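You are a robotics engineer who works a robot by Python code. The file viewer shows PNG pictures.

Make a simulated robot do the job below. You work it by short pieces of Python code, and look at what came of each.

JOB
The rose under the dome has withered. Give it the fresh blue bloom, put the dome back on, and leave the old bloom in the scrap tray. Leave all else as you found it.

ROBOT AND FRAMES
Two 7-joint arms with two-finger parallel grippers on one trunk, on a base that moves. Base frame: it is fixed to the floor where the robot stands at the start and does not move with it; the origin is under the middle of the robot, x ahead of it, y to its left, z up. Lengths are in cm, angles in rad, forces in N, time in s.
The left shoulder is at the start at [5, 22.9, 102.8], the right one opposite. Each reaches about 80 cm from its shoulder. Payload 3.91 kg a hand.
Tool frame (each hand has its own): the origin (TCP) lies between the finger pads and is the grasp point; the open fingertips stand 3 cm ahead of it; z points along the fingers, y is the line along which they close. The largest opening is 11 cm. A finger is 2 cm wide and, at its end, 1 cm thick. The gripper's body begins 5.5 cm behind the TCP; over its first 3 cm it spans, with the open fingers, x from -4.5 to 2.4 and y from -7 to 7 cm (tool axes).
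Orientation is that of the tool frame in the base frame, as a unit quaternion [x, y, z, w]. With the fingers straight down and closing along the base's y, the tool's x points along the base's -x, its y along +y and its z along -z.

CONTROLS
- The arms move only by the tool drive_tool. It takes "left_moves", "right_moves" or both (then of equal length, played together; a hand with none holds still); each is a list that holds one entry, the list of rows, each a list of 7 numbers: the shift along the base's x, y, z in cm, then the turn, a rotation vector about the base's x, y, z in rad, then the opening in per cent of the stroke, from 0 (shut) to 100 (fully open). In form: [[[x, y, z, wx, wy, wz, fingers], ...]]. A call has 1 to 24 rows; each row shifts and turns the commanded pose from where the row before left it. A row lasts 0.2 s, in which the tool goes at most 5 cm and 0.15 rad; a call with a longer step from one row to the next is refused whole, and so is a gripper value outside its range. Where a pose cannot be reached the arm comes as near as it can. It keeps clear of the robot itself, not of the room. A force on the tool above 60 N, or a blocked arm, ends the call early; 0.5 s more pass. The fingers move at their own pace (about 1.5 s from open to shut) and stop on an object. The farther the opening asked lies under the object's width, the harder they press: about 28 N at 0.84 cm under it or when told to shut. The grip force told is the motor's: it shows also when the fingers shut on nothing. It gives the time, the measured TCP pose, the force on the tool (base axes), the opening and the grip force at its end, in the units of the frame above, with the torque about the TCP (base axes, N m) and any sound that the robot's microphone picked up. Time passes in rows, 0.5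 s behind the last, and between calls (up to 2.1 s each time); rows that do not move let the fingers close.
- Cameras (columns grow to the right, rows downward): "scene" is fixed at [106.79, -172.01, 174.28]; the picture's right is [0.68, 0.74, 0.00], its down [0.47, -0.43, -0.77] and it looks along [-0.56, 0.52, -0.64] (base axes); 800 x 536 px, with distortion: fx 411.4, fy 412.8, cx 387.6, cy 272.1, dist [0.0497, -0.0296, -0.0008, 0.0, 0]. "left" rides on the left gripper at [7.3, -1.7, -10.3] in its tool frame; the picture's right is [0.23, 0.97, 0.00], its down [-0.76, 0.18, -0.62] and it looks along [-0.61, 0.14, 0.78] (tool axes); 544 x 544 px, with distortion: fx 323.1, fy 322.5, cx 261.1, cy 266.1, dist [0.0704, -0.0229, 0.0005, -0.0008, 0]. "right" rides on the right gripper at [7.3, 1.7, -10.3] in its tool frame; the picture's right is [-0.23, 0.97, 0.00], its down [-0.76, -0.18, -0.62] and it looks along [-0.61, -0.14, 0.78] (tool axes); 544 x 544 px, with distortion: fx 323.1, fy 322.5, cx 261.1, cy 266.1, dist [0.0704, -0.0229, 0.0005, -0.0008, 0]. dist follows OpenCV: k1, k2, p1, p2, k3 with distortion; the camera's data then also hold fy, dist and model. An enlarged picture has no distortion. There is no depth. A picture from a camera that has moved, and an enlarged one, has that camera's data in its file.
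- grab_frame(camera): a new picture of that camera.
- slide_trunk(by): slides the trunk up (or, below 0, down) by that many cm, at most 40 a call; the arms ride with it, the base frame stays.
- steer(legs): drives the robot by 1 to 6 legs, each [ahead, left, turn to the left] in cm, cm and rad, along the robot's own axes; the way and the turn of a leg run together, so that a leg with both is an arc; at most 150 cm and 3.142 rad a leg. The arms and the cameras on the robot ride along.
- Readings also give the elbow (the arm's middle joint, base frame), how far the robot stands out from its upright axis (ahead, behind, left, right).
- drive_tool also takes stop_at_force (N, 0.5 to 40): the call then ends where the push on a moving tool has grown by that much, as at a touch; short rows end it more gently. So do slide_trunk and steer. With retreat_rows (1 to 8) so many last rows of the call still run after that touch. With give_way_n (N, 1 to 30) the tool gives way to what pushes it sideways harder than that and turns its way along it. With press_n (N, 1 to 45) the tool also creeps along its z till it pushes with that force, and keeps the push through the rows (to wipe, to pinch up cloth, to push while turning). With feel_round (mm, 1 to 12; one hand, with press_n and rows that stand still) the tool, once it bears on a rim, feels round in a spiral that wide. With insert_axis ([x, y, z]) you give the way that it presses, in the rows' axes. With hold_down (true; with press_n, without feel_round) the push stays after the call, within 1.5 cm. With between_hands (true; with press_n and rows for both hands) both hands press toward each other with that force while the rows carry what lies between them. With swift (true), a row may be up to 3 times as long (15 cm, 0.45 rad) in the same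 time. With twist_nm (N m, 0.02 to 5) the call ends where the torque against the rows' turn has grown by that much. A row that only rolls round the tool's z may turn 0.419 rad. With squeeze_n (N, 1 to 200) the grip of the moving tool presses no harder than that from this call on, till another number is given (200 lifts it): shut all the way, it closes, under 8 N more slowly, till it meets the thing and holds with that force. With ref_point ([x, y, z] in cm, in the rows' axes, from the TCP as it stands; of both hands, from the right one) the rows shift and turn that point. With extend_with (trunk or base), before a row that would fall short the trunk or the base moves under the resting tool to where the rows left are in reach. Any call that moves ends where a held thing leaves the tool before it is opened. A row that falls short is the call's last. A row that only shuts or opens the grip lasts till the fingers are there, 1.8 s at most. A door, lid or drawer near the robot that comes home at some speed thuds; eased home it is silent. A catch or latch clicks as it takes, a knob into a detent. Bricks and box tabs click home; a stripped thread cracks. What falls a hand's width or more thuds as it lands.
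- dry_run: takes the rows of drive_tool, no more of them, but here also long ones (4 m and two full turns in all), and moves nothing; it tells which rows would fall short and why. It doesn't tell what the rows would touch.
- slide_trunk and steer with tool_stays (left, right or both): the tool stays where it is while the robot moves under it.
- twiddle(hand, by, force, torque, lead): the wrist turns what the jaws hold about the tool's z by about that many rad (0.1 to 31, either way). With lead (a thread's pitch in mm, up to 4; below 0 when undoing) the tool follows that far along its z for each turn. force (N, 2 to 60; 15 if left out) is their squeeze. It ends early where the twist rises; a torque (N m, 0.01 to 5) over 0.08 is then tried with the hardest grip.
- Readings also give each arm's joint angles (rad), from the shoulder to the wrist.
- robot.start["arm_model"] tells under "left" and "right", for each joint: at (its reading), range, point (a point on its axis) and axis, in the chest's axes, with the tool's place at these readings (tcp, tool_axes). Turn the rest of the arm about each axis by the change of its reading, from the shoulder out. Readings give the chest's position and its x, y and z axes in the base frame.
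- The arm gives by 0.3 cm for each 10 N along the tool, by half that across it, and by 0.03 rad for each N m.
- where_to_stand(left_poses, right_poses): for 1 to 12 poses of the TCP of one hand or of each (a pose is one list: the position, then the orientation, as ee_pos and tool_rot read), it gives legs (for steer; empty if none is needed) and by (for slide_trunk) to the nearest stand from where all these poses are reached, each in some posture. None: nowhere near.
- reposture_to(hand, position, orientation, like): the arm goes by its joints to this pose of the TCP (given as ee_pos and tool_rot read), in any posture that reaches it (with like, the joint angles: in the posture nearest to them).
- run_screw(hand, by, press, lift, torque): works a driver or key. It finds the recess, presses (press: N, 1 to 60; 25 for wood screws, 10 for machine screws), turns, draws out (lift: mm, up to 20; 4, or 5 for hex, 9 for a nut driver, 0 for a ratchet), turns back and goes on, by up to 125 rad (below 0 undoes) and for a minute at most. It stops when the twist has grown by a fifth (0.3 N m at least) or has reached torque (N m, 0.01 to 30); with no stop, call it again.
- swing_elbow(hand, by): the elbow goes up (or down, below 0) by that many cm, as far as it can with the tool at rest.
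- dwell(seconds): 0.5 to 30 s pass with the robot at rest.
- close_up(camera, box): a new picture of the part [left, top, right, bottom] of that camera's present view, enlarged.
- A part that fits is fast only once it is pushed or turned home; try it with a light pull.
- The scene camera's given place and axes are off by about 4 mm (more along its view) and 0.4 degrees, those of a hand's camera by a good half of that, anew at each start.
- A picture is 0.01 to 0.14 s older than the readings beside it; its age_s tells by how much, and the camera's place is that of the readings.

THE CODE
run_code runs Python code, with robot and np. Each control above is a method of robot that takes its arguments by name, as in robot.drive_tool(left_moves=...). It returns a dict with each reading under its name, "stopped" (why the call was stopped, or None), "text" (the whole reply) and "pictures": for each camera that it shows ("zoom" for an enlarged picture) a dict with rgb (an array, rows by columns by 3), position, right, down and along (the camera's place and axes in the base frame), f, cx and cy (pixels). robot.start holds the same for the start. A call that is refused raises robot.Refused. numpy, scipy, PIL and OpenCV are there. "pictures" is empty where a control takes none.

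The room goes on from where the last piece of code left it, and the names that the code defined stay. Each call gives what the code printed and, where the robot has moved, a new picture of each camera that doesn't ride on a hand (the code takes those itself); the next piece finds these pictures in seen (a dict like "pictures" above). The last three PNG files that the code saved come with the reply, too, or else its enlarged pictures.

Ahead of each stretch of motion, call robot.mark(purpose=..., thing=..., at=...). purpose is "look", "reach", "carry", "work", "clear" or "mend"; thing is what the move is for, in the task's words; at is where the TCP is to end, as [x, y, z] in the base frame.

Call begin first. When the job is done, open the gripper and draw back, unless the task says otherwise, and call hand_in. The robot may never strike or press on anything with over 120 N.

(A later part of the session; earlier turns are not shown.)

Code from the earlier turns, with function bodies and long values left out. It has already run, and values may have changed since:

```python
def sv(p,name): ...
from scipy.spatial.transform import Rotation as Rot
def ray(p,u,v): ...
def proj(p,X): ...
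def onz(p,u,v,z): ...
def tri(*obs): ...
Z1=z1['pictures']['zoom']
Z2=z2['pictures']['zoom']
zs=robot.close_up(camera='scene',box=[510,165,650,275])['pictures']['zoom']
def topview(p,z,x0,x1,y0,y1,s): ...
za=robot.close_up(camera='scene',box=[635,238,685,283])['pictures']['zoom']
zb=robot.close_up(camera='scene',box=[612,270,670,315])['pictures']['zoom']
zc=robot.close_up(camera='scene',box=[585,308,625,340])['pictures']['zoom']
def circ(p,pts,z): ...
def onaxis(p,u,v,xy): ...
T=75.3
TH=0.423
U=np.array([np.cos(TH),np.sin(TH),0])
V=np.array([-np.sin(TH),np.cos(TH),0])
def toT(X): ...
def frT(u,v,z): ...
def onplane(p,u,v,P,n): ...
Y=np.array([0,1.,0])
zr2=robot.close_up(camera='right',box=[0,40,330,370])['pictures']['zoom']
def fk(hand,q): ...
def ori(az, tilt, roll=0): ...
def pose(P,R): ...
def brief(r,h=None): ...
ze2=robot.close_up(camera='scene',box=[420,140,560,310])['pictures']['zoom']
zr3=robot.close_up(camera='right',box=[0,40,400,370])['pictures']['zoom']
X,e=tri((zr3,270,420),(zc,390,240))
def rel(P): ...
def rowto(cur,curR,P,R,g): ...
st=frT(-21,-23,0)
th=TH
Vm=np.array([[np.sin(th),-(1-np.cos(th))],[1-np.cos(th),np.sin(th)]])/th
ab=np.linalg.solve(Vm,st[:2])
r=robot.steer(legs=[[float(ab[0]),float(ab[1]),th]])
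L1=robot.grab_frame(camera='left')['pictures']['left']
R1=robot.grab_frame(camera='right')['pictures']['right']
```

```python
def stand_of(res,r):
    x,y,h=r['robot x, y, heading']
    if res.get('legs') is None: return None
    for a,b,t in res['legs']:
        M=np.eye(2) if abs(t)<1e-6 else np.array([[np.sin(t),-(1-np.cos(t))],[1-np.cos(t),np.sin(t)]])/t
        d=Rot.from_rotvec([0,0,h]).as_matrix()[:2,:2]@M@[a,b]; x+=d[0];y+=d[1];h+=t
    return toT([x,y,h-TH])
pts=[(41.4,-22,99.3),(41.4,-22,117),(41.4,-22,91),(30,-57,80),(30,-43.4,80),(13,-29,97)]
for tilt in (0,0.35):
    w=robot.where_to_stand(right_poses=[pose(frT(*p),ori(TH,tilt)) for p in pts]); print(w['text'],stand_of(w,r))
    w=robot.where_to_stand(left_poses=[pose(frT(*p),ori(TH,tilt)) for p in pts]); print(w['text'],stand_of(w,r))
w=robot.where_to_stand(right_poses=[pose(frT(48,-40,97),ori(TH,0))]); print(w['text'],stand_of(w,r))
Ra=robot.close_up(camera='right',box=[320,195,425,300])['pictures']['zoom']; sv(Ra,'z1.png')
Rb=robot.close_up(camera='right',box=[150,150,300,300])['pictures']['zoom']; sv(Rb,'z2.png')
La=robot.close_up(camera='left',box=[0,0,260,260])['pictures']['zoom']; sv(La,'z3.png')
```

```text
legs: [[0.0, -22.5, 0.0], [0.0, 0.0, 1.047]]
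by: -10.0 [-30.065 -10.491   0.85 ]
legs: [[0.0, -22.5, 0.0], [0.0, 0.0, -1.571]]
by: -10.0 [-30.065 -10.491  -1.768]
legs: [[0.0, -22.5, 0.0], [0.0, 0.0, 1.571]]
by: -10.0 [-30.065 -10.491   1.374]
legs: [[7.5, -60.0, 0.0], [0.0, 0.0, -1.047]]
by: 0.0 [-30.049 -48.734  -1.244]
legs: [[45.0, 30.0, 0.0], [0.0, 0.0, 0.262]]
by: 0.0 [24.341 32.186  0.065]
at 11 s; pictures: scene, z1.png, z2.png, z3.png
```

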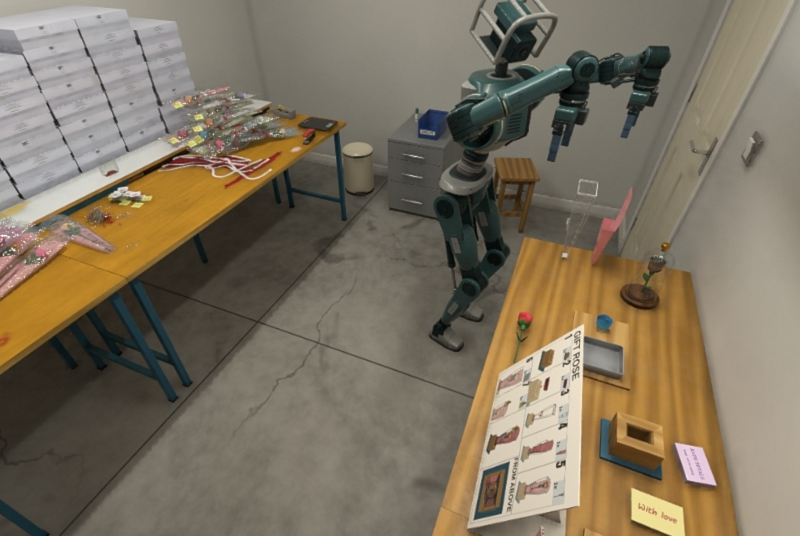

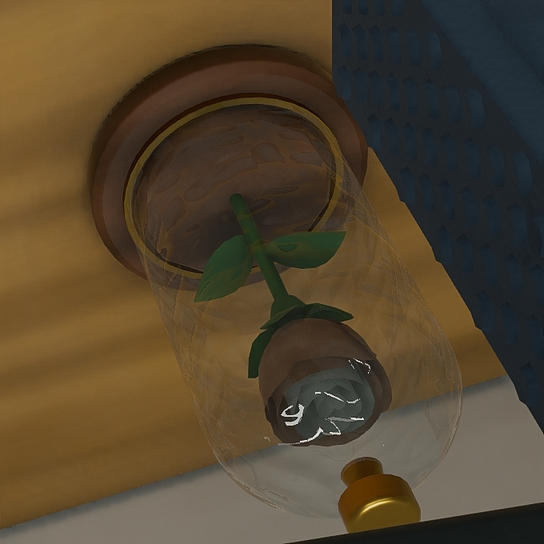

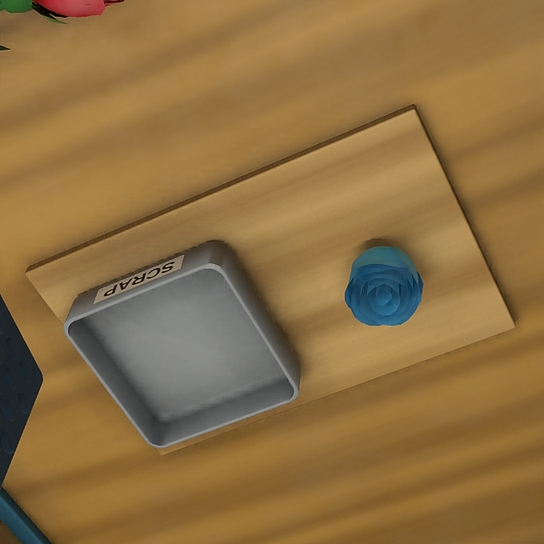

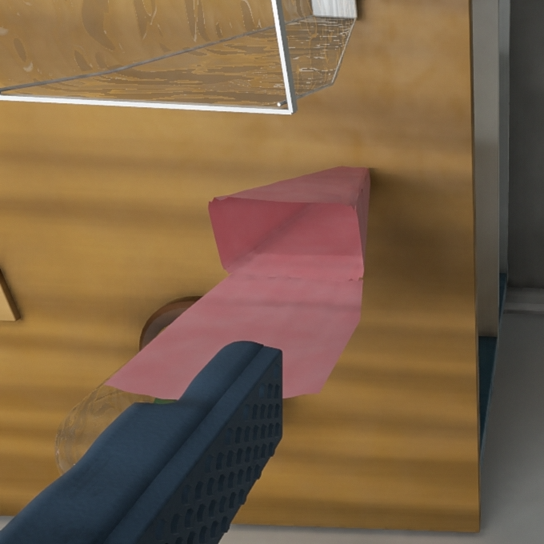

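```python
for n,obs in [('stem foot',[(Ra,237,200),(zb,408,261)]),('knob neck',[(Ra,361,471),(za,439,153)]),('board fl',[(Rb,414,107),(Z2,242,83)]),('board bl',[(Rb,515,327),(Z2,528,157)]),('board br',[(Rb,162,455),(Z2,532,503)]),('blue top',[(Rb,384,297),(zc,412,190)]),('tray bl',[(Rb,296,396),(Z2,495,277)]),('tray br',[(Rb,155,446),(Z2,492,422)]),('tray fl',[(Rb,216,267),(Z2,295,222)]),('pink mouth fr',[(La,209,203),(zs,509,316)]),('pink fl',[(La,357,206),(zs,514,261)]),('sleeve top bl',[(La,293,111),(zs,487,85)]),('sleeve top fr',[(R1,463,126),(zs,391,136)]),('sleeve top br',[(R1,467,179),(zs,480,152)]),('pink top l',[(La,322,391),(zs,648,112)]),('pink r',[(La,106,384),(R1,510,248)]),('far corner',[(La,479,531),(Z1,614,281)])]:
    X,e=tri(*obs); print(n,X,toT(X),e)
for p in [(310,0),(200,62),(70,133),(0,170)]: print(toT(onz(R1,*p,75.6)))
Rc=robot.close_up(camera='right',box=[232,203,282,253])['pictures']['zoom']; sv(Rc,'z1.png')
```

```text
stem foot [ 88.26  -39.29   78.636] [ 40.704 -23.248  78.636] [0.52, 0.52]
knob neck [ 88.187 -39.308  95.755] [ 40.63  -23.234  95.755] [0.54, 0.54]
board fl [ 76.856 -61.196  76.455] [ 21.313 -38.542  76.455] [0.56, 0.56]
board bl [ 91.455 -54.755  76.577] [ 37.269 -38.661  76.577] [0.57, 0.57]
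board br [101.962 -78.414  76.559] [ 37.138 -64.549  76.559] [0.53, 0.53]
blue top [ 86.411 -62.905  80.962] [ 29.324 -44.023  80.962] [0.57, 0.57]
tray bl [ 94.541 -68.548  79.647] [ 34.421 -52.506  79.647] [0.55, 0.55]
tray br [ 98.635 -77.963  79.572] [ 34.29  -62.771  79.572] [0.52, 0.52]
tray fl [ 85.229 -72.633  79.54 ] [ 24.254 -52.408  79.54 ] [0.55, 0.55]
pink mouth fr [ 68.832 -37.153  93.475] [ 23.866 -13.324  93.475] [0.31, 0.31]
pink fl [ 65.631 -30.028  93.453] [23.872 -5.514 93.453] [0.43, 0.43]
sleeve top bl [ 59.984 -31.265 105.975] [ 18.215  -4.323 105.975] [0.43, 0.43]
sleeve top fr [ 58.927 -42.809 105.602] [ 12.512 -14.416 105.602] [0.52, 0.52]
sleeve top br [ 64.117 -40.341 105.559] [ 18.258 -14.295 105.559] [0.45, 0.45]
pink top l [ 69.588 -27.641 106.204] [ 28.46   -4.961 106.204] [0.44, 0.44]
pink r [ 70.678 -35.06  108.726] [ 26.408 -12.174 108.726] [0.33, 0.33]
far corner [ 95.163 -11.914  76.007] [58.237 -1.118 76.007] [0.48, 0.48]
[ -1.219 -21.53   75.6  ]
[ -1.395 -40.153  75.6  ]
[ -1.433 -67.495  75.6  ]
[ -1.417 -84.87   75.6  ]
at 11 s; pictures: z1.png
```

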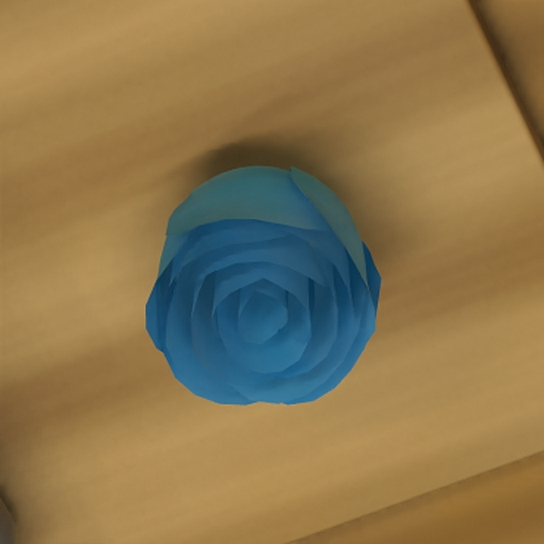

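```python
def leg_to(r,u,v,hrel):
    x,y,h=r['robot x, y, heading']; t=hrel+TH-h
    d=Rot.from_rotvec([0,0,-h]).as_matrix()[:2,:2]@(frT(u,v,0)[:2]-[x,y])
    M=np.eye(2) if abs(t)<1e-6 else np.array([[np.sin(t),-(1-np.cos(t))],[1-np.cos(t),np.sin(t)]])/t
    return [*map(float,np.linalg.solve(M,d)),float(t)]
lg=leg_to(r,-30.6,-17,0.68); print(lg)
robot.mark(purpose='reach',thing='dome',at=[87.8,-39.3,99.3])
r=robot.steer(legs=[lg]); print(r['text']); print(toT([*r['robot x, y, heading'][:2],0]))
L2=robot.grab_frame(camera='left')['pictures']['left']; R2=robot.grab_frame(camera='right')['pictures']['right']
sv(L2,'l.png'); sv(R2,'r.png')
```

```text
[-12.010880207165265, -27.434035815122776, 0.877]
clock: 13.9
left_ee_pos: [39.57, -18.81, 123.66]
left_tool_rot: [-0.527, 0.85, 0.0, 0.0]
left_contact_force: [-0.5, 0.6, 0.2]
left_torque: [0.02, 0.03, 0.02]
left_grip_width: 11.0
left_grip_force: 0.1
left_joint angles: [1.862, 0.209, -1.346, 1.274, -1.368, 1.92, -2.009]
left_elbow: [11.24, -20.15, 132.07]
right_ee_pos: [68.94, -46.62, 127.92]
right_tool_rot: [-0.527, 0.85, 0.0, 0.0]
right_contact_force: [-0.3, -0.1, 0.5]
right_torque: [-0.01, 0.01, 0.01]
right_grip_width: 11.01
right_grip_force: 0.1
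right_joint angles: [2.503, 1.175, -1.911, 1.785, -1.103, 2.007, -2.487]
right_elbow: [72.49, -73.09, 132.99]
trunk travel left (down, up): [-44.8, 5.5]
robot x, y, heading: [20.66, -62.86, 1.116]
stands out: [52.5, 29.5, 34.2, 57.4]
chest position: [20.89, -63.1, 122.81]
chest axes: [[0.4427, 0.8967, -0.0002], [-0.8967, 0.4427, -0.0003], [-0.0002, 0.0003, 1.0]]
stops so far: 1
[-30.613 -16.991   0.   ]
at 14 s; pictures: scene, l.png, r.png
```

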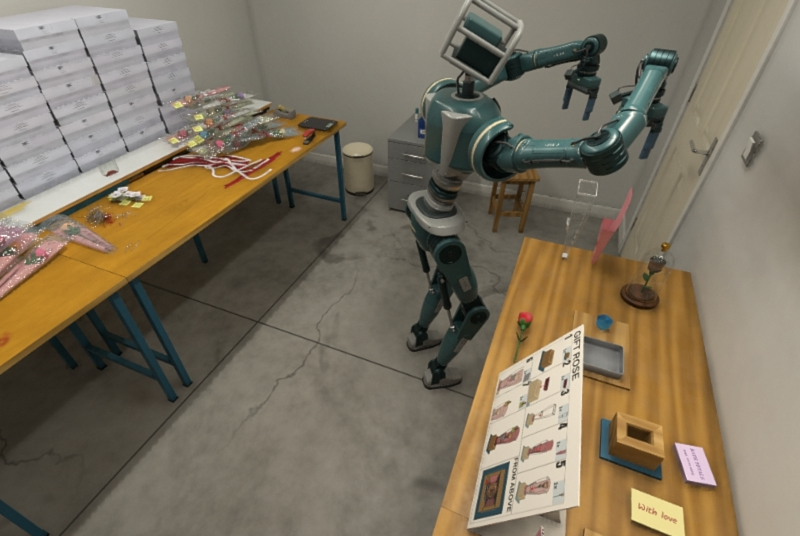

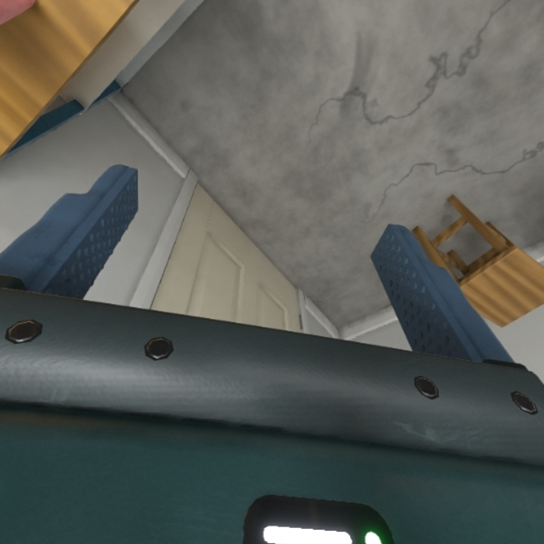

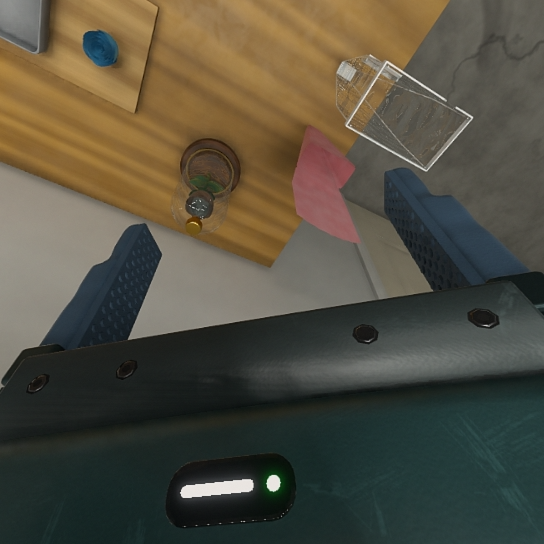

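```python
Rd=robot.close_up(camera='right',box=[152,132,262,242])['pictures']['zoom']; sv(Rd,'z1.png')
Re=robot.close_up(camera='right',box=[45,0,170,125])['pictures']['zoom']; sv(Re,'z2.png')
Rf=robot.close_up(camera='right',box=[275,45,485,255])['pictures']['zoom']; sv(Rf,'z3.png')
def dry(hand,r,wps):
    cur=np.array(r[hand+'_ee_pos']); cR=Rot.from_quat(r[hand+'_tool_rot']); rows=[]
    for P,R in wps:
        rows.append([float(x) for x in rowto(cur,cR,P,R,60)]); cur=np.array(P);cR=R
    return robot.dry_run(**{hand+'_moves':[rows]})['text']
for az in (0.0,0.3,0.6):
    pts=[(40.3,-23,108),(40.3,-23,99.3),(40.3,-23,117),(12,-30,117),(12,-30,97.5),(12,-30,107),(40.3,-23,102),(40.3,-23,91),(40.3,-23,97),(29.3,-57.5,90),(29.3,-57.5,81),(29.3,-57.5,88),(29.3,-44,88),(29.3,-44,80)]
    print(az,dry('right',r,[(frT(*p),ori(TH+az,0)) for p in pts]))
```

```text
0.0 right hand would fall short: row 11, 12 (row 11: joint 7 at its end (1 is at the shoulder); short by 6.5 cm and 0.0 rad; another posture of the arm reaches the last pose; with extend_with the robot looks for a place from which the rows are in reach)
0.3 right hand would fall short: row 10, 11, 12, 13 (row 10: joint 7 at its end (1 is at the shoulder); short by 10.5 cm and 0.017 rad; another posture of the arm reaches the last pose; with extend_with the robot looks for a place from which the rows are in reach)
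0.6 right hand would fall short: row 3, 8, 10, 11, 12, 13, 14 (row 3: joint 7 at its end (1 is at the shoulder); short by 1.2 cm and 0.017 rad; another posture of the arm reaches the last pose; with extend_with the robot looks for a place from which the rows are in reach)
at 14 s; pictures: scene, z1.png, z2.png, z3.png
```

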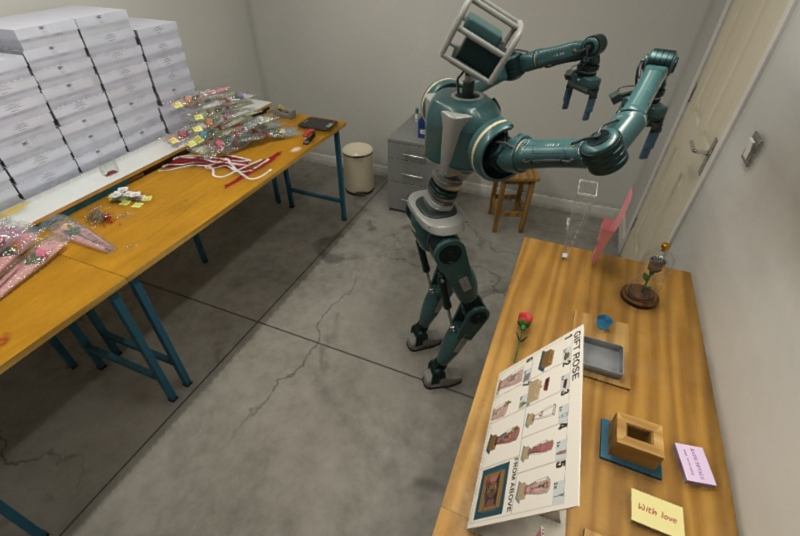

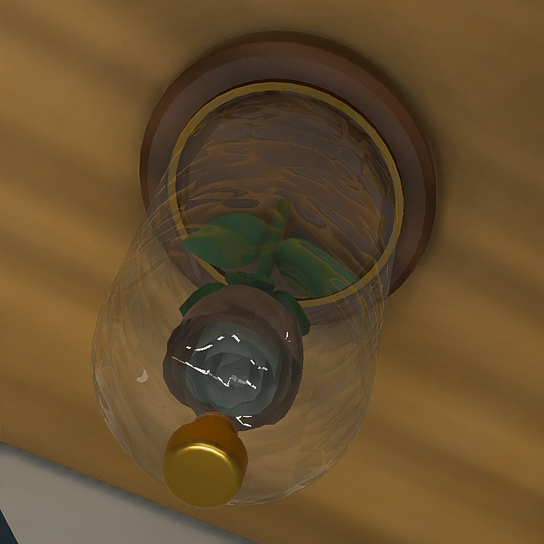

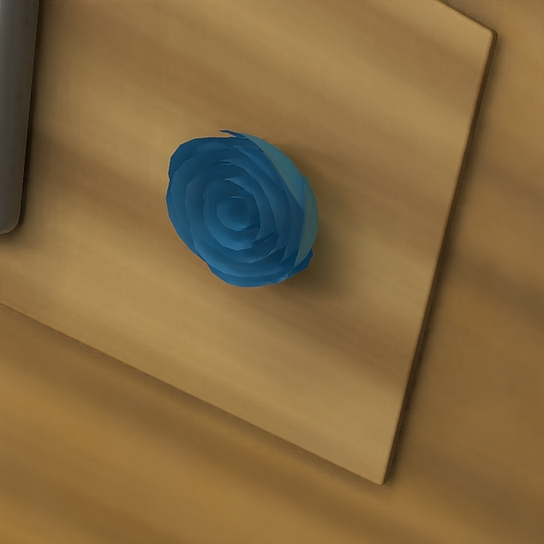

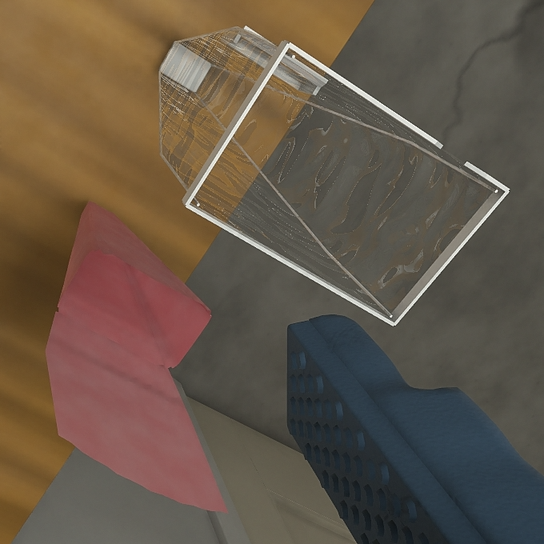

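```python
for n,obs in [('stem foot',[(Ra,237,200),(Rd,283,205)]),('knob top',[(Ra,385,521),(Rd,201,475)]),('board fl',[(Rb,414,107),(Re,494,32)]),('board bl',[(Rb,515,327),(Re,383,484)]),('blue top',[(Rc,261,314),(Re,234,210)]),('pink r',[(Rf,57,434),(La,106,384)]),('pink l',[(Rf,226,512),(La,322,391)]),('sleeve br',[(Rf,186,206),(R1,467,179)]),('sleeve fr',[(Rf,288,42),(R1,463,126)])]:
    X,e=tri(*obs); print(n,X,toT(X),e)
ringd=[(172,190),(195,122),(277,87),(360,118),(400,200),(365,277),(325,299),(210,272)]
ringa=[(128,205),(160,135),(260,101),(325,130),(341,175),(320,228),(190,276),(145,252)]
for zz in (77.5,78,78.5): print(zz,circ(Rd,ringd,zz),circ(Ra,ringa,zz))
pts=[(40.3,-23,108,.1),(40.3,-23,99.3,.1),(40.3,-23,117,.1),(12,-30,117,.1),(12,-30,97.5,.1),(12,-30,107,.1),(40.3,-23,102,.1),(40.3,-23,91,.1),(40.3,-23,97,.1),(29.3,-57.5,90,-.5),(29.3,-57.5,81,-.5),(29.3,-57.5,88,-.5),(29.3,-44,88,-.2),(29.3,-44,80,-.2),(29.3,-44,90,-.2),(40.3,-23,97,.1),(40.3,-23,91,.1)]
print(dry('right',r,[(frT(*p[:3]),ori(TH+p[3],0)) for p in pts]))
```

```text
stem foot [ 87.671 -39.677  78.708] [ 40.008 -23.36   78.708] [0.03, 0.03]
knob top [ 87.92  -39.49   97.809] [ 40.312 -23.291  97.809] [0.03, 0.03]
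board fl [ 76.338 -61.457  76.397] [ 20.733 -38.568  76.397] [0.03, 0.03]
board bl [ 90.822 -55.022  76.571] [ 36.583 -38.645  76.571] [0.07, 0.07]
blue top [ 85.806 -63.241  80.845] [ 28.634 -44.08   80.845] [0.01, 0.01]
pink r [ 72.738 -36.143 106.257] [ 27.842 -14.006 106.257] [0.08, 0.08]
pink l [ 69.187 -27.845 105.981] [ 28.011  -4.983 105.981] [0.06, 0.06]
sleeve br [ 63.793 -40.502 105.323] [ 17.896 -14.31  105.323] [0.09, 0.09]
sleeve fr [ 58.569 -42.845 105.152] [ 12.171 -14.301 105.152] [0.12, 0.12]
77.5 (array([ 87.888, -39.484,   4.433]), np.float64(0.09779959932776894)) (array([ 88.093, -39.494,   4.471]), np.float64(0.09397145569188314))
78 (array([ 87.694, -39.592,   4.396]), np.float64(0.09699479676373368)) (array([ 87.774, -39.68 ,   4.434]), np.float64(0.09319624159587203))
78.5 (array([ 87.5 , -39.7 ,   4.36]), np.float64(0.09618999426028996)) (array([ 87.454, -39.866,   4.397]), np.float64(0.09242102747195613))
every row is in reach
at 14 s; pictures: scene
```

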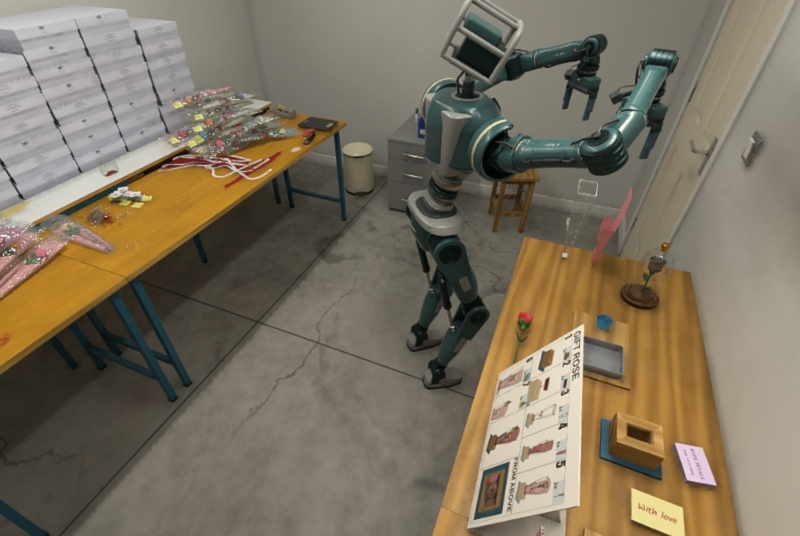

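```python
from scipy.spatial.transform import Slerp
from scipy.special import comb
cmd={'P':np.array(r['right_ee_pos'],float),'R':Rot.from_quat(r['right_tool_rot']),'g':100.}
cmd['P'][2]=127.85
def path_rows(c,ctrl,R=None,g=None,vmax=4.0,gspan=(0,1),nmin=2):
    P=np.array([c['P'],*ctrl],float); n=len(P)-1
    t=np.linspace(0,1,400); B=np.stack([comb(n,i)*t**i*(1-t)**(n-i) for i in range(n+1)],1)@P
    s=np.r_[0,np.cumsum(np.linalg.norm(np.diff(B,axis=0),axis=1))]
    R=c['R'] if R is None else R; g=c['g'] if g is None else g
    rv=(R*c['R'].inv()).as_rotvec()
    N=int(max(nmin,np.ceil(1.5*s[-1]/vmax),np.ceil(1.5*np.linalg.norm(rv)/0.13))); N=min(N,24)
    k=np.linspace(0,1,N+1); e=3*k**2-2*k**3
    Q=np.stack([np.interp(e*s[-1],s,B[:,j]) for j in range(3)],1)
    rows=[[*map(float,Q[i+1]-Q[i]),*map(float,rv*(e[i+1]-e[i])),float(c['g']+(g-c['g'])*np.clip((k[i+1]-gspan[0])/(gspan[1]-gspan[0]),0,1))] for i in range(N)]
    return rows,{'P':P[-1].copy(),'R':R,'g':g},Q
log=[]
def run(rows,new,**kw):
    global r
    r=robot.drive_tool(right_moves=[rows],**kw)
    cmd.update(new)
    if r['stopped']: cmd['P']=np.array(r['right_ee_pos'],float)
    log.append((cmd['P'].copy(),np.array(r['right_ee_pos']),r['right_joint angles'],r['chest position']))
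    brief(r,'right'); print('cmd',cmd['P'],'q',r['right_joint angles'],'chest',r['chest position'])
    extra=[l for l in r['text'].split('\n') if not l.startswith(('left_','right_','clock','trunk','robot x','stands','chest','stops so'))]
    if extra: print(extra)
    return r
def go(ctrl,R=None,g=None,vmax=4.0,gspan=(0,1),nmin=2,still=0,**kw):
    rows,new,Q=path_rows(cmd,ctrl,R,g,vmax,gspan,nmin)
    rows+= [[0,0,0,0,0,0,rows[-1][6]]]*min(still,24-len(rows))
    return run(rows,new,**kw)
def hand(name='r.png',box=None):
    p=robot.grab_frame(camera='right')['pictures']['right'] if box is None else robot.close_up(camera='right',box=box)['pictures']['zoom']
    p=dict(p); p['cmdP']=cmd['P'].copy(); p['cmdR']=cmd['R']; p['meas']=np.array(r['right_ee_pos'])
    if name: sv(p,name)
    return p
def scene(box,name='s.png'):
    p=robot.close_up(camera='scene',box=box)['pictures']['zoom']
    if name: sv(p,name)
    return p
K=np.array([87.9,-39.5,97.9]); RS=ori(TH+0.1,0)
robot.mark(purpose='reach',thing='dome',at=[87.9,-39.5,99.2])
go([[K[0]-2,K[1]-1,124],[K[0],K[1],104.5]],R=RS,g=55,still=3)
H1=hand(); S1=scene([625,195,715,290])
```

```text
stopped: None clock 17.2
right pos [88.11, -39.43, 104.46] T [ 40.51  -23.314 104.46 ] rot [-0.258, 0.966, -0.001, -0.002] F [-0.4, -1.2, 0.7] tq [-0.01, -0.02, 0.0] w 6.01 gf 0.1 elbowT [ 17.04  -41.492 127.34 ]
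cmd [ 87.9 -39.5 104.5] q [1.918, 1.052, -2.124, 1.157, -1.311, 1.421, -2.515] chest [20.92, -63.15, 122.84]
["right joints allow a turn about the tool's z of: [5.585, -0.349]"]
at 17 s; pictures: scene, r.png, s.png
```

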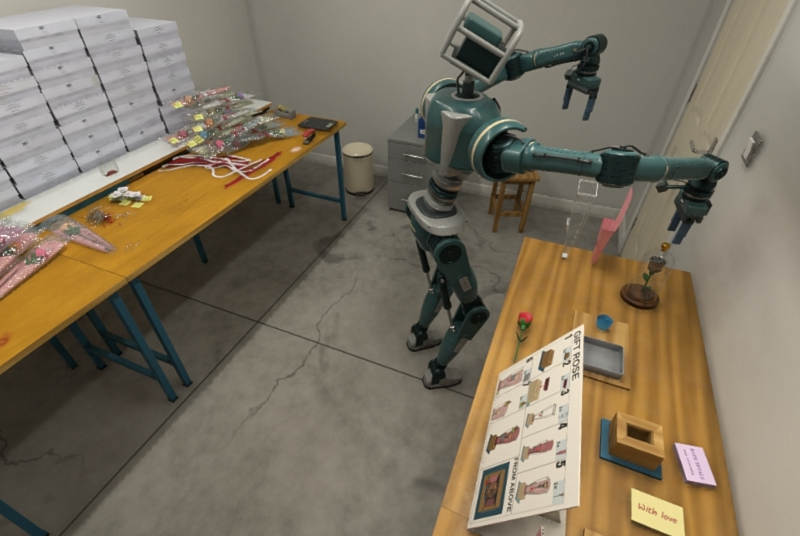

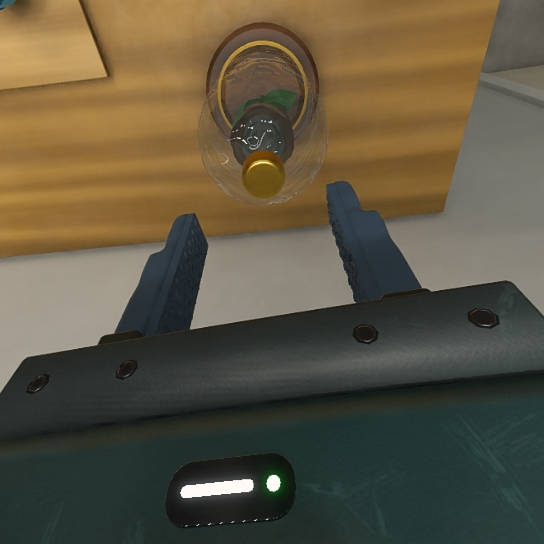

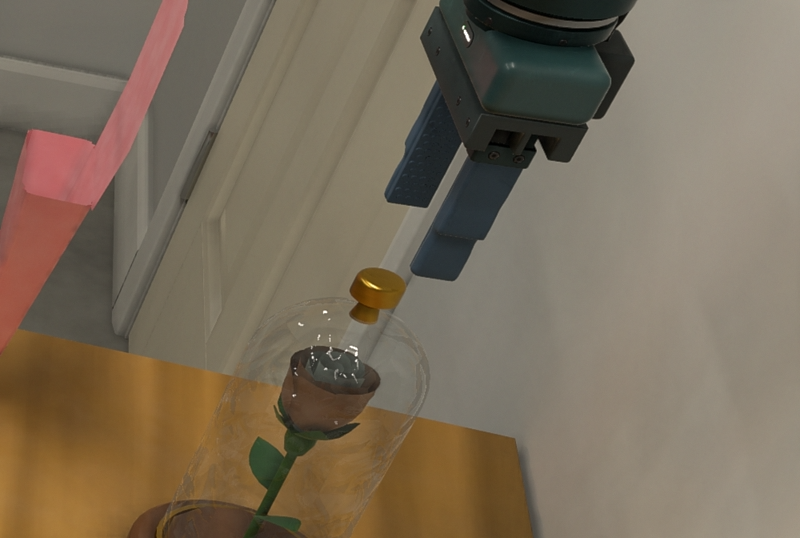

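```python
H1z=hand('z1.png',[170,10,380,220])
P=np.array(r['right_ee_pos']); Rm=Rot.from_quat(r['right_tool_rot'])
for tp,uv in [([0,3,3],(407,205)),([0,-4,3],(433,278))]:
    X=P+Rm.apply(tp); o,d=ray(S1,*uv); off=(X-o)-((X-o)@d)*d; print('tip',proj(S1,X),uv,'offset of ray',off)
for n,obs in [('knob top',[(H1,263,180),(Ra,385,521),(Rd,201,475)]),('board bl',[(H1,107,77),(Rb,515,327),(Re,383,484)])]:
    X,e=tri(*obs); print(n,X,toT(X),e)
    if n=='knob top':
        o,d=ray(za,476,75); print('scene ray offset',(X-o)-((X-o)@d)*d)
print(proj(H1z,[P+Rm.apply(t) for t in ([1,3,3],[-1,3,3],[1,-3,3],[-1,-3,3])]))
H1f=hand('z2.png',[160,150,400,390]); print(proj(H1f,[P+Rm.apply(t) for t in ([1,3,3],[-1,3,3],[1,-3,3],[-1,-3,3])]))
print(Rm.inv().apply(H1['position']-P))
```

```text
tip [[385.087 205.456]] (407, 205) offset of ray [-0.872 -0.298 -0.324]
tip [[410.538 278.183]] (433, 278) offset of ray [-0.854 -0.286 -0.323]
knob top [ 87.867 -39.524  97.876] [ 40.25  -23.3    97.876] [0.01, 0.03, 0.04]
scene ray offset [-0.506 -0.478 -0.717]
board bl [ 90.939 -55.025  76.407] [ 36.688 -38.696  76.407] [0.05, 0.05, 0.1]
[[404.392 440.379]
 [416.145 541.453]
 [ 65.196 512.834]
 [101.746 603.156]]
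[[376.646  74.714]
 [386.921 163.08 ]
 [ 80.096 138.059]
 [112.051 217.025]]
[  7.436   1.623 -10.289]
at 17 s; pictures: z1.png, z2.png
```

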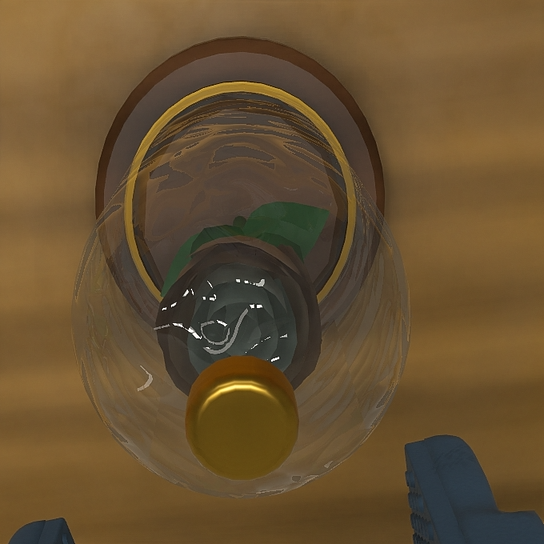

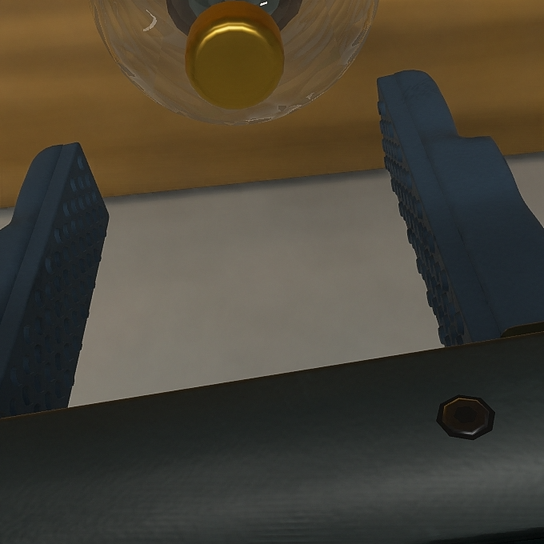

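```python
robot.mark(purpose='reach',thing='dome',at=[87.7,-39.56,99.3])
rows,new,Q=path_rows(cmd,[[87.7,-39.56,99.3]],g=40,vmax=2)
rows+=[[0,0,0,0,0,0,0]]*2; new['g']=0.
run(rows,new,squeeze_n=25)
H2=hand(); S2=scene([612,225,712,315]); H2z=hand('z1.png',[150,30,400,330])
```

```text
stopped: None clock 19.5
right pos [87.74, -39.66, 99.44] T [ 40.078 -23.372  99.44 ] rot [-0.258, 0.966, -0.001, 0.0] F [-0.9, 0.2, 0.5] tq [0.02, 0.02, 0.02] w 2.31 gf 24.5 elbowT [ 17.221 -41.431 126.03 ]
cmd [ 87.7  -39.56  99.3 ] q [1.812, 1.058, -2.124, 1.175, -1.323, 1.306, -2.499] chest [20.92, -63.15, 122.84]
["right joints allow a turn about the tool's z of: [5.585, -0.524]"]
at 20 s; pictures: scene, r.png, s.png, z1.png
```

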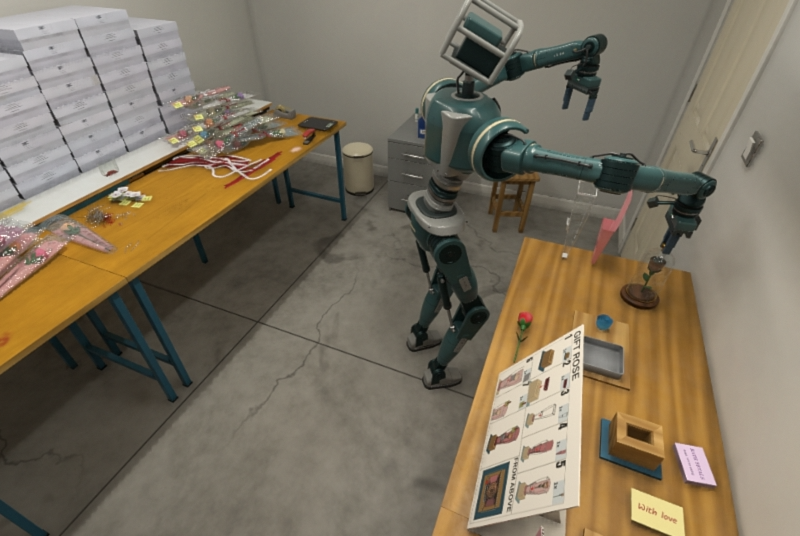

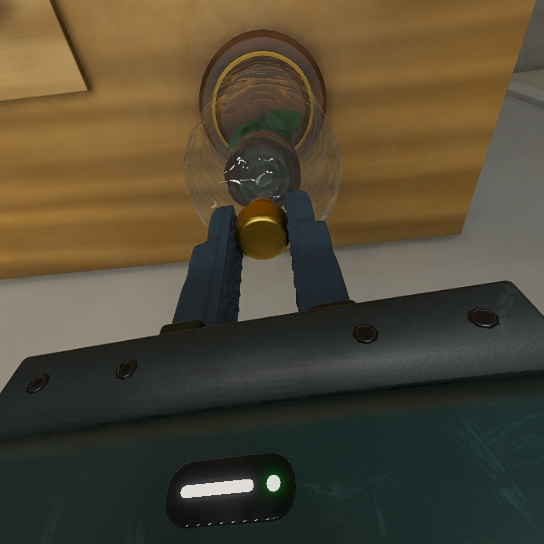

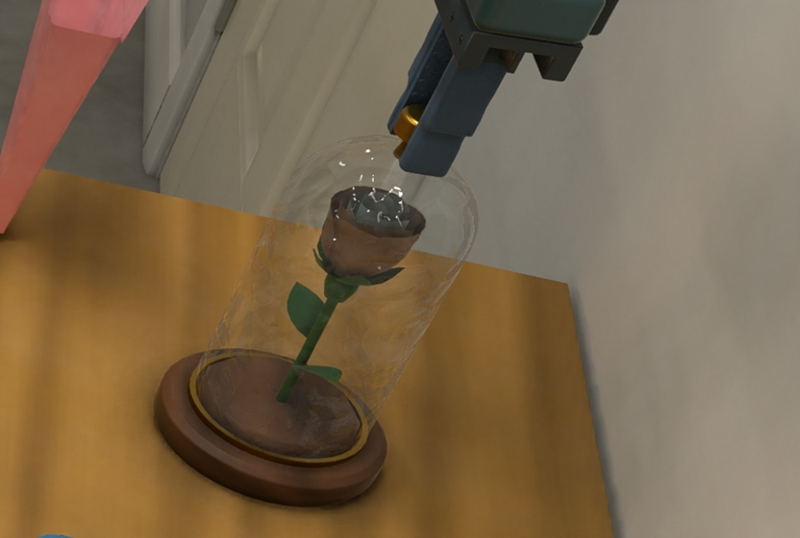

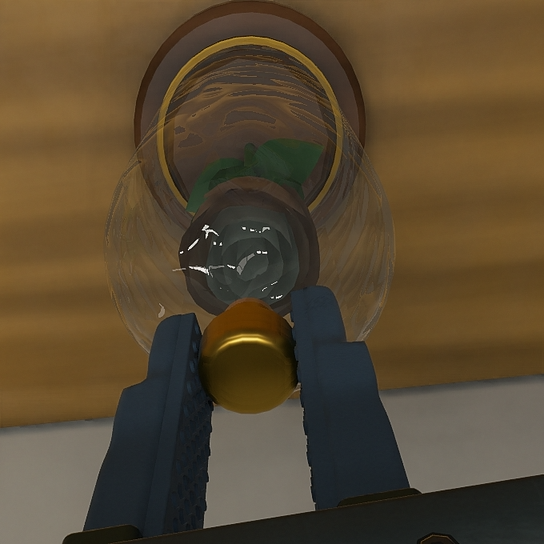

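```python
DOME_GRIP=cmd['P'].copy()
PARK=frT(11.5,-31,97.6)
robot.mark(purpose='carry',thing='dome',at=[float(x) for x in PARK])
go([DOME_GRIP+[0,0,17.5]],vmax=2.2)
H3=hand(); S3=scene([600,180,740,315])
```

```text
stopped: None clock 22.3
right pos [87.87, -39.61, 116.91] T [ 40.217 -23.38  116.91 ] rot [-0.258, 0.966, -0.001, 0.0] F [-0.3, 0.1, -1.9] tq [0.0, -0.01, -0.01] w 2.3 gf 24.5 elbowT [ 16.363 -41.143 131.5  ]
cmd [ 87.7  -39.56 116.8 ] q [2.117, 1.004, -2.044, 1.072, -1.323, 1.707, -2.534] chest [20.94, -63.15, 122.84]
["right joints allow a turn about the tool's z of: [5.585, -0.349]"]
at 22 s; pictures: scene, r.png, s.png
```

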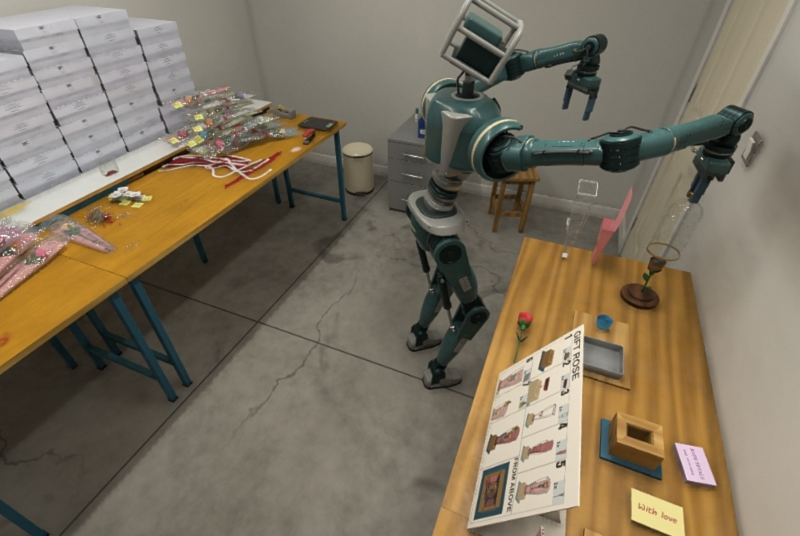

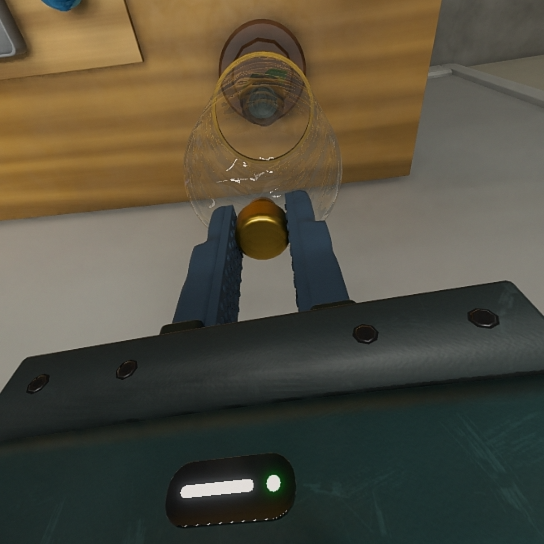

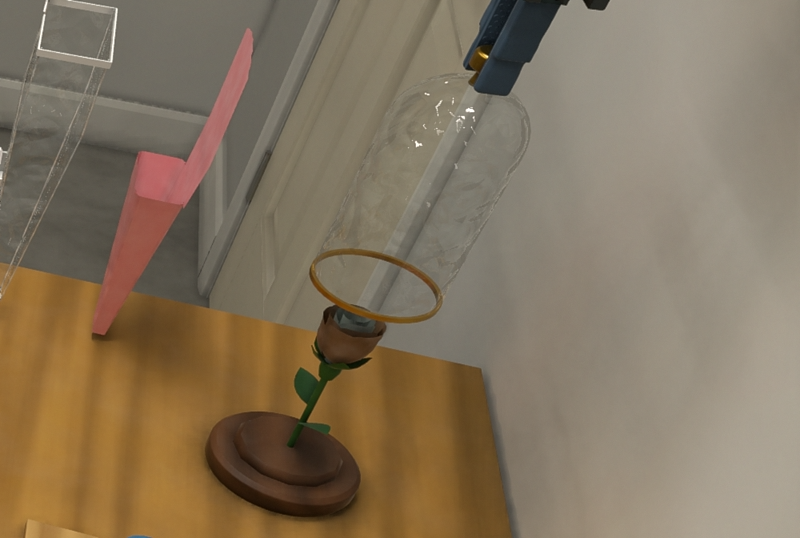

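```python
PARK=frT(12,-30,97.5)
robot.mark(purpose='carry',thing='dome',at=[float(x) for x in PARK])
go([frT(26,-28,117.5),frT(12,-30,113),frT(12,-30,98.7)],vmax=3.5)
run([[0,0,-0.25,0,0,0,0]]*6,{'P':cmd['P']+[0,0,-1.5]},stop_at_force=3)
H4=hand(); S4=scene([505,170,690,315])
```

```text
stopped: None clock 26.3
right pos [65.04, -57.23, 98.77] T [ 12.167 -30.075  98.77 ] rot [-0.258, 0.966, 0.0, 0.0] F [0.1, -0.6, -0.9] tq [0.0, -0.01, -0.02] w 2.3 gf 24.7 elbowT [  3.233 -58.69  119.49 ]
cmd [ 64.857 -57.23   98.7  ] q [1.962, 1.827, -2.128, 2.438, -1.77, 1.531, -1.908] chest [20.89, -63.14, 122.68]
["right joints allow a turn about the tool's z of: [4.887, -1.047]"]
stopped: stopped in row 6 (right hand): the force on the tool changed by as much as was asked; the commanded pose now lies on the row's line, as far along as the tool got clock 28.2
right pos [65.01, -57.09, 97.4] T [ 12.197 -29.935  97.4  ] rot [-0.258, 0.966, 0.0, 0.0] F [-0.2, -0.1, 0.0] tq [0.02, 0.01, 0.03] w 2.3 gf 24.8 elbowT [  3.319 -58.498 119.72 ]
cmd [ 65.01 -57.09  97.4 ] q [1.929, 1.82, -2.161, 2.429, -1.812, 1.48, -1.904] chest [20.87, -63.14, 122.69]
["right joints allow a turn about the tool's z of: [4.887, -1.047]", "stopped in row 6 (right hand): the force on the tool changed by as much as was asked; the commanded pose now lies on the row's line, as far along as the tool got"]
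at 28 s; pictures: scene, r.png, s.png
```

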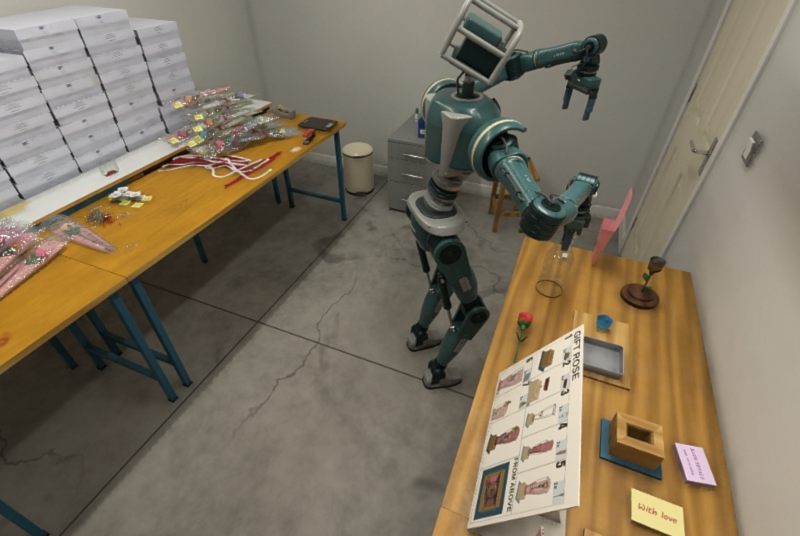

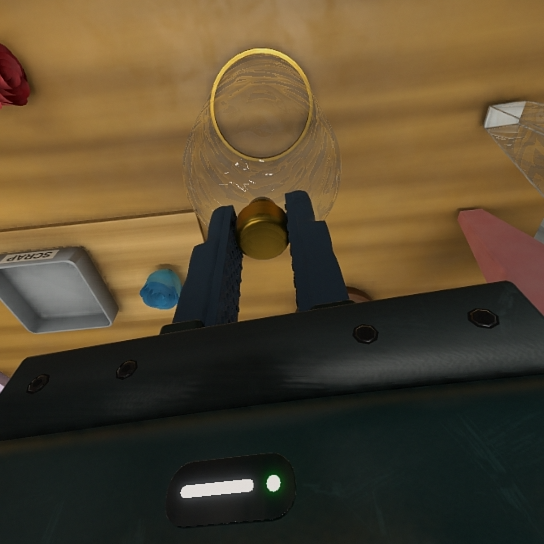

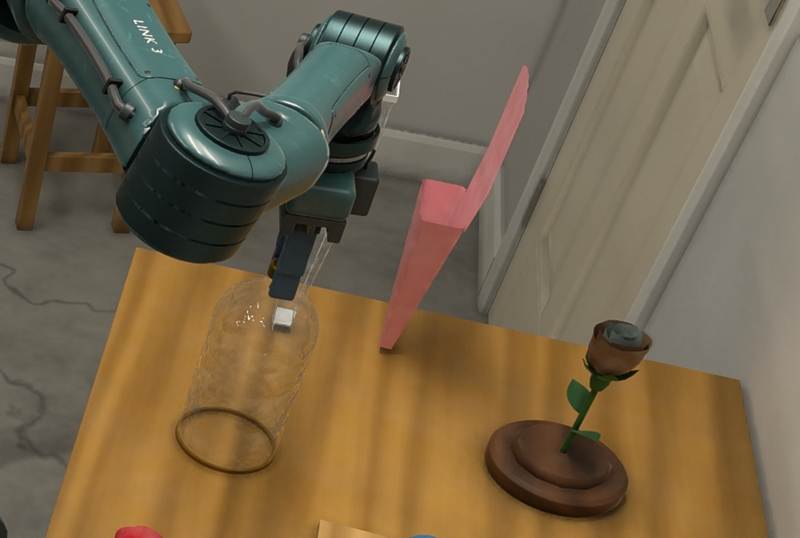

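```python
cmd['P']=np.array([64.857,-57.23,97.33]); PARKP=cmd['P'].copy()
S5=scene([632,250,680,290],'z1.png'); S5b=scene([612,250,680,315],'z2.png'); H4z=hand('z3.png',[120,250,200,330])
ax=np.array([88.412,-37.861])
```

```text
at 28 s; pictures: z1.png, z2.png, z3.png
```

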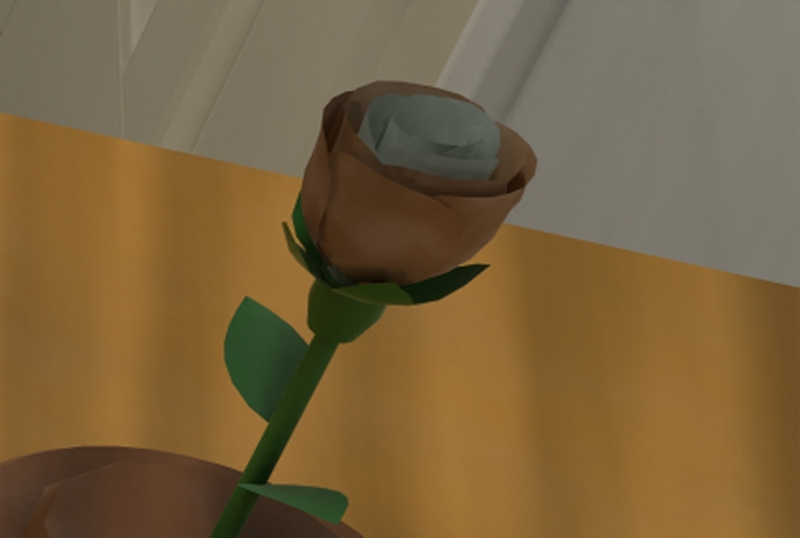

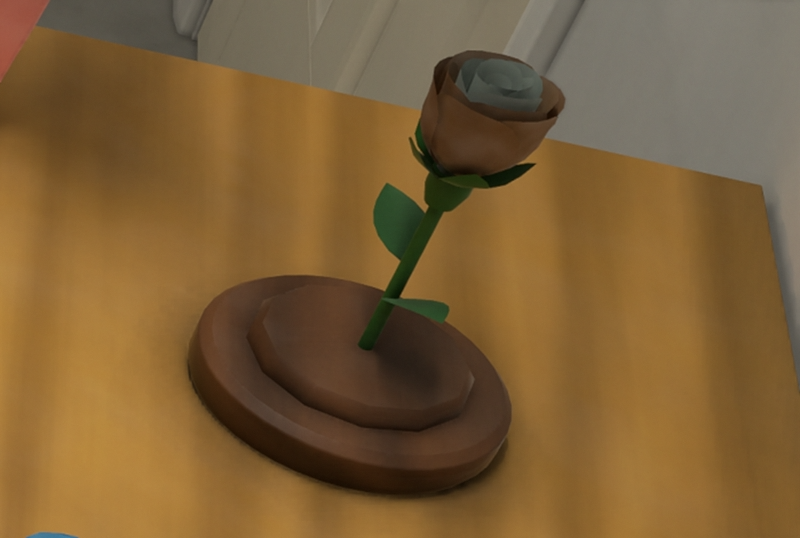

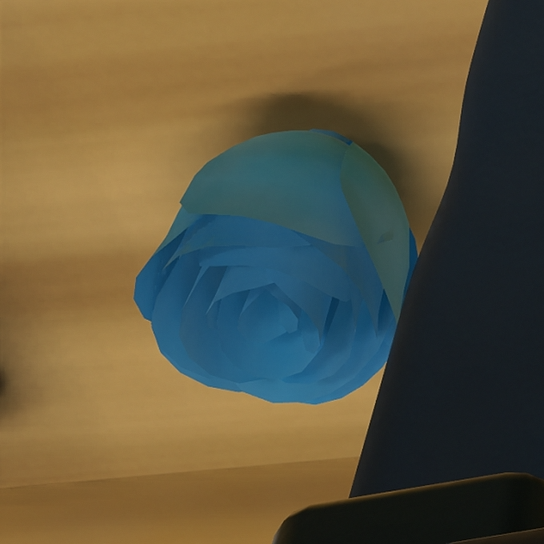

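```python
robot.mark(purpose='clear',thing='dome',at=[float(x) for x in PARKP+[0,0,4]])
run([[0,0,0,0,0,0,45]],{'g':45.})
robot.mark(purpose='reach',thing='old bloom',at=[87.7,-39.56,91.8])
go([PARKP+[0,0,7],frT(12,-30,106),frT(33,-28,106),[87.7,-39.56,101],[87.7,-39.56,97]],g=64,vmax=3.5,still=2)
H5=hand(); H5z=hand('z1.png',[170,20,380,230]); S6=scene([612,225,712,315])
```

```text
stopped: None clock 29.0
right pos [64.98, -57.05, 97.4] T [ 12.186 -29.886  97.4  ] rot [-0.258, 0.966, 0.0, 0.0] F [0.0, -0.1, -0.4] tq [0.06, 0.01, 0.02] w 4.97 gf 0.0 elbowT [  3.319 -58.498 119.72 ]
cmd [ 64.857 -57.23   97.33 ] q [1.927, 1.817, -2.161, 2.429, -1.812, 1.478, -1.901] chest [20.88, -63.14, 122.69]
["right joints allow a turn about the tool's z of: [4.887, -1.047]"]
stopped: None clock 32.8
right pos [87.8, -39.45, 97.11] T [ 40.219 -23.205  97.11 ] rot [-0.258, 0.966, -0.001, 0.003] F [-0.1, -0.4, 0.0] tq [0.0, -0.01, 0.0] w 7.08 gf 0.0 elbowT [ 17.495 -41.357 124.38 ]
cmd [ 87.7  -39.56  97.  ] q [1.71, 1.059, -2.037, 1.159, -1.367, 1.283, -2.496] chest [20.88, -63.15, 122.68]
["right joints allow a turn about the tool's z of: [5.585, -0.349]"]
at 33 s; pictures: scene, r.png, z1.png, s.png
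```

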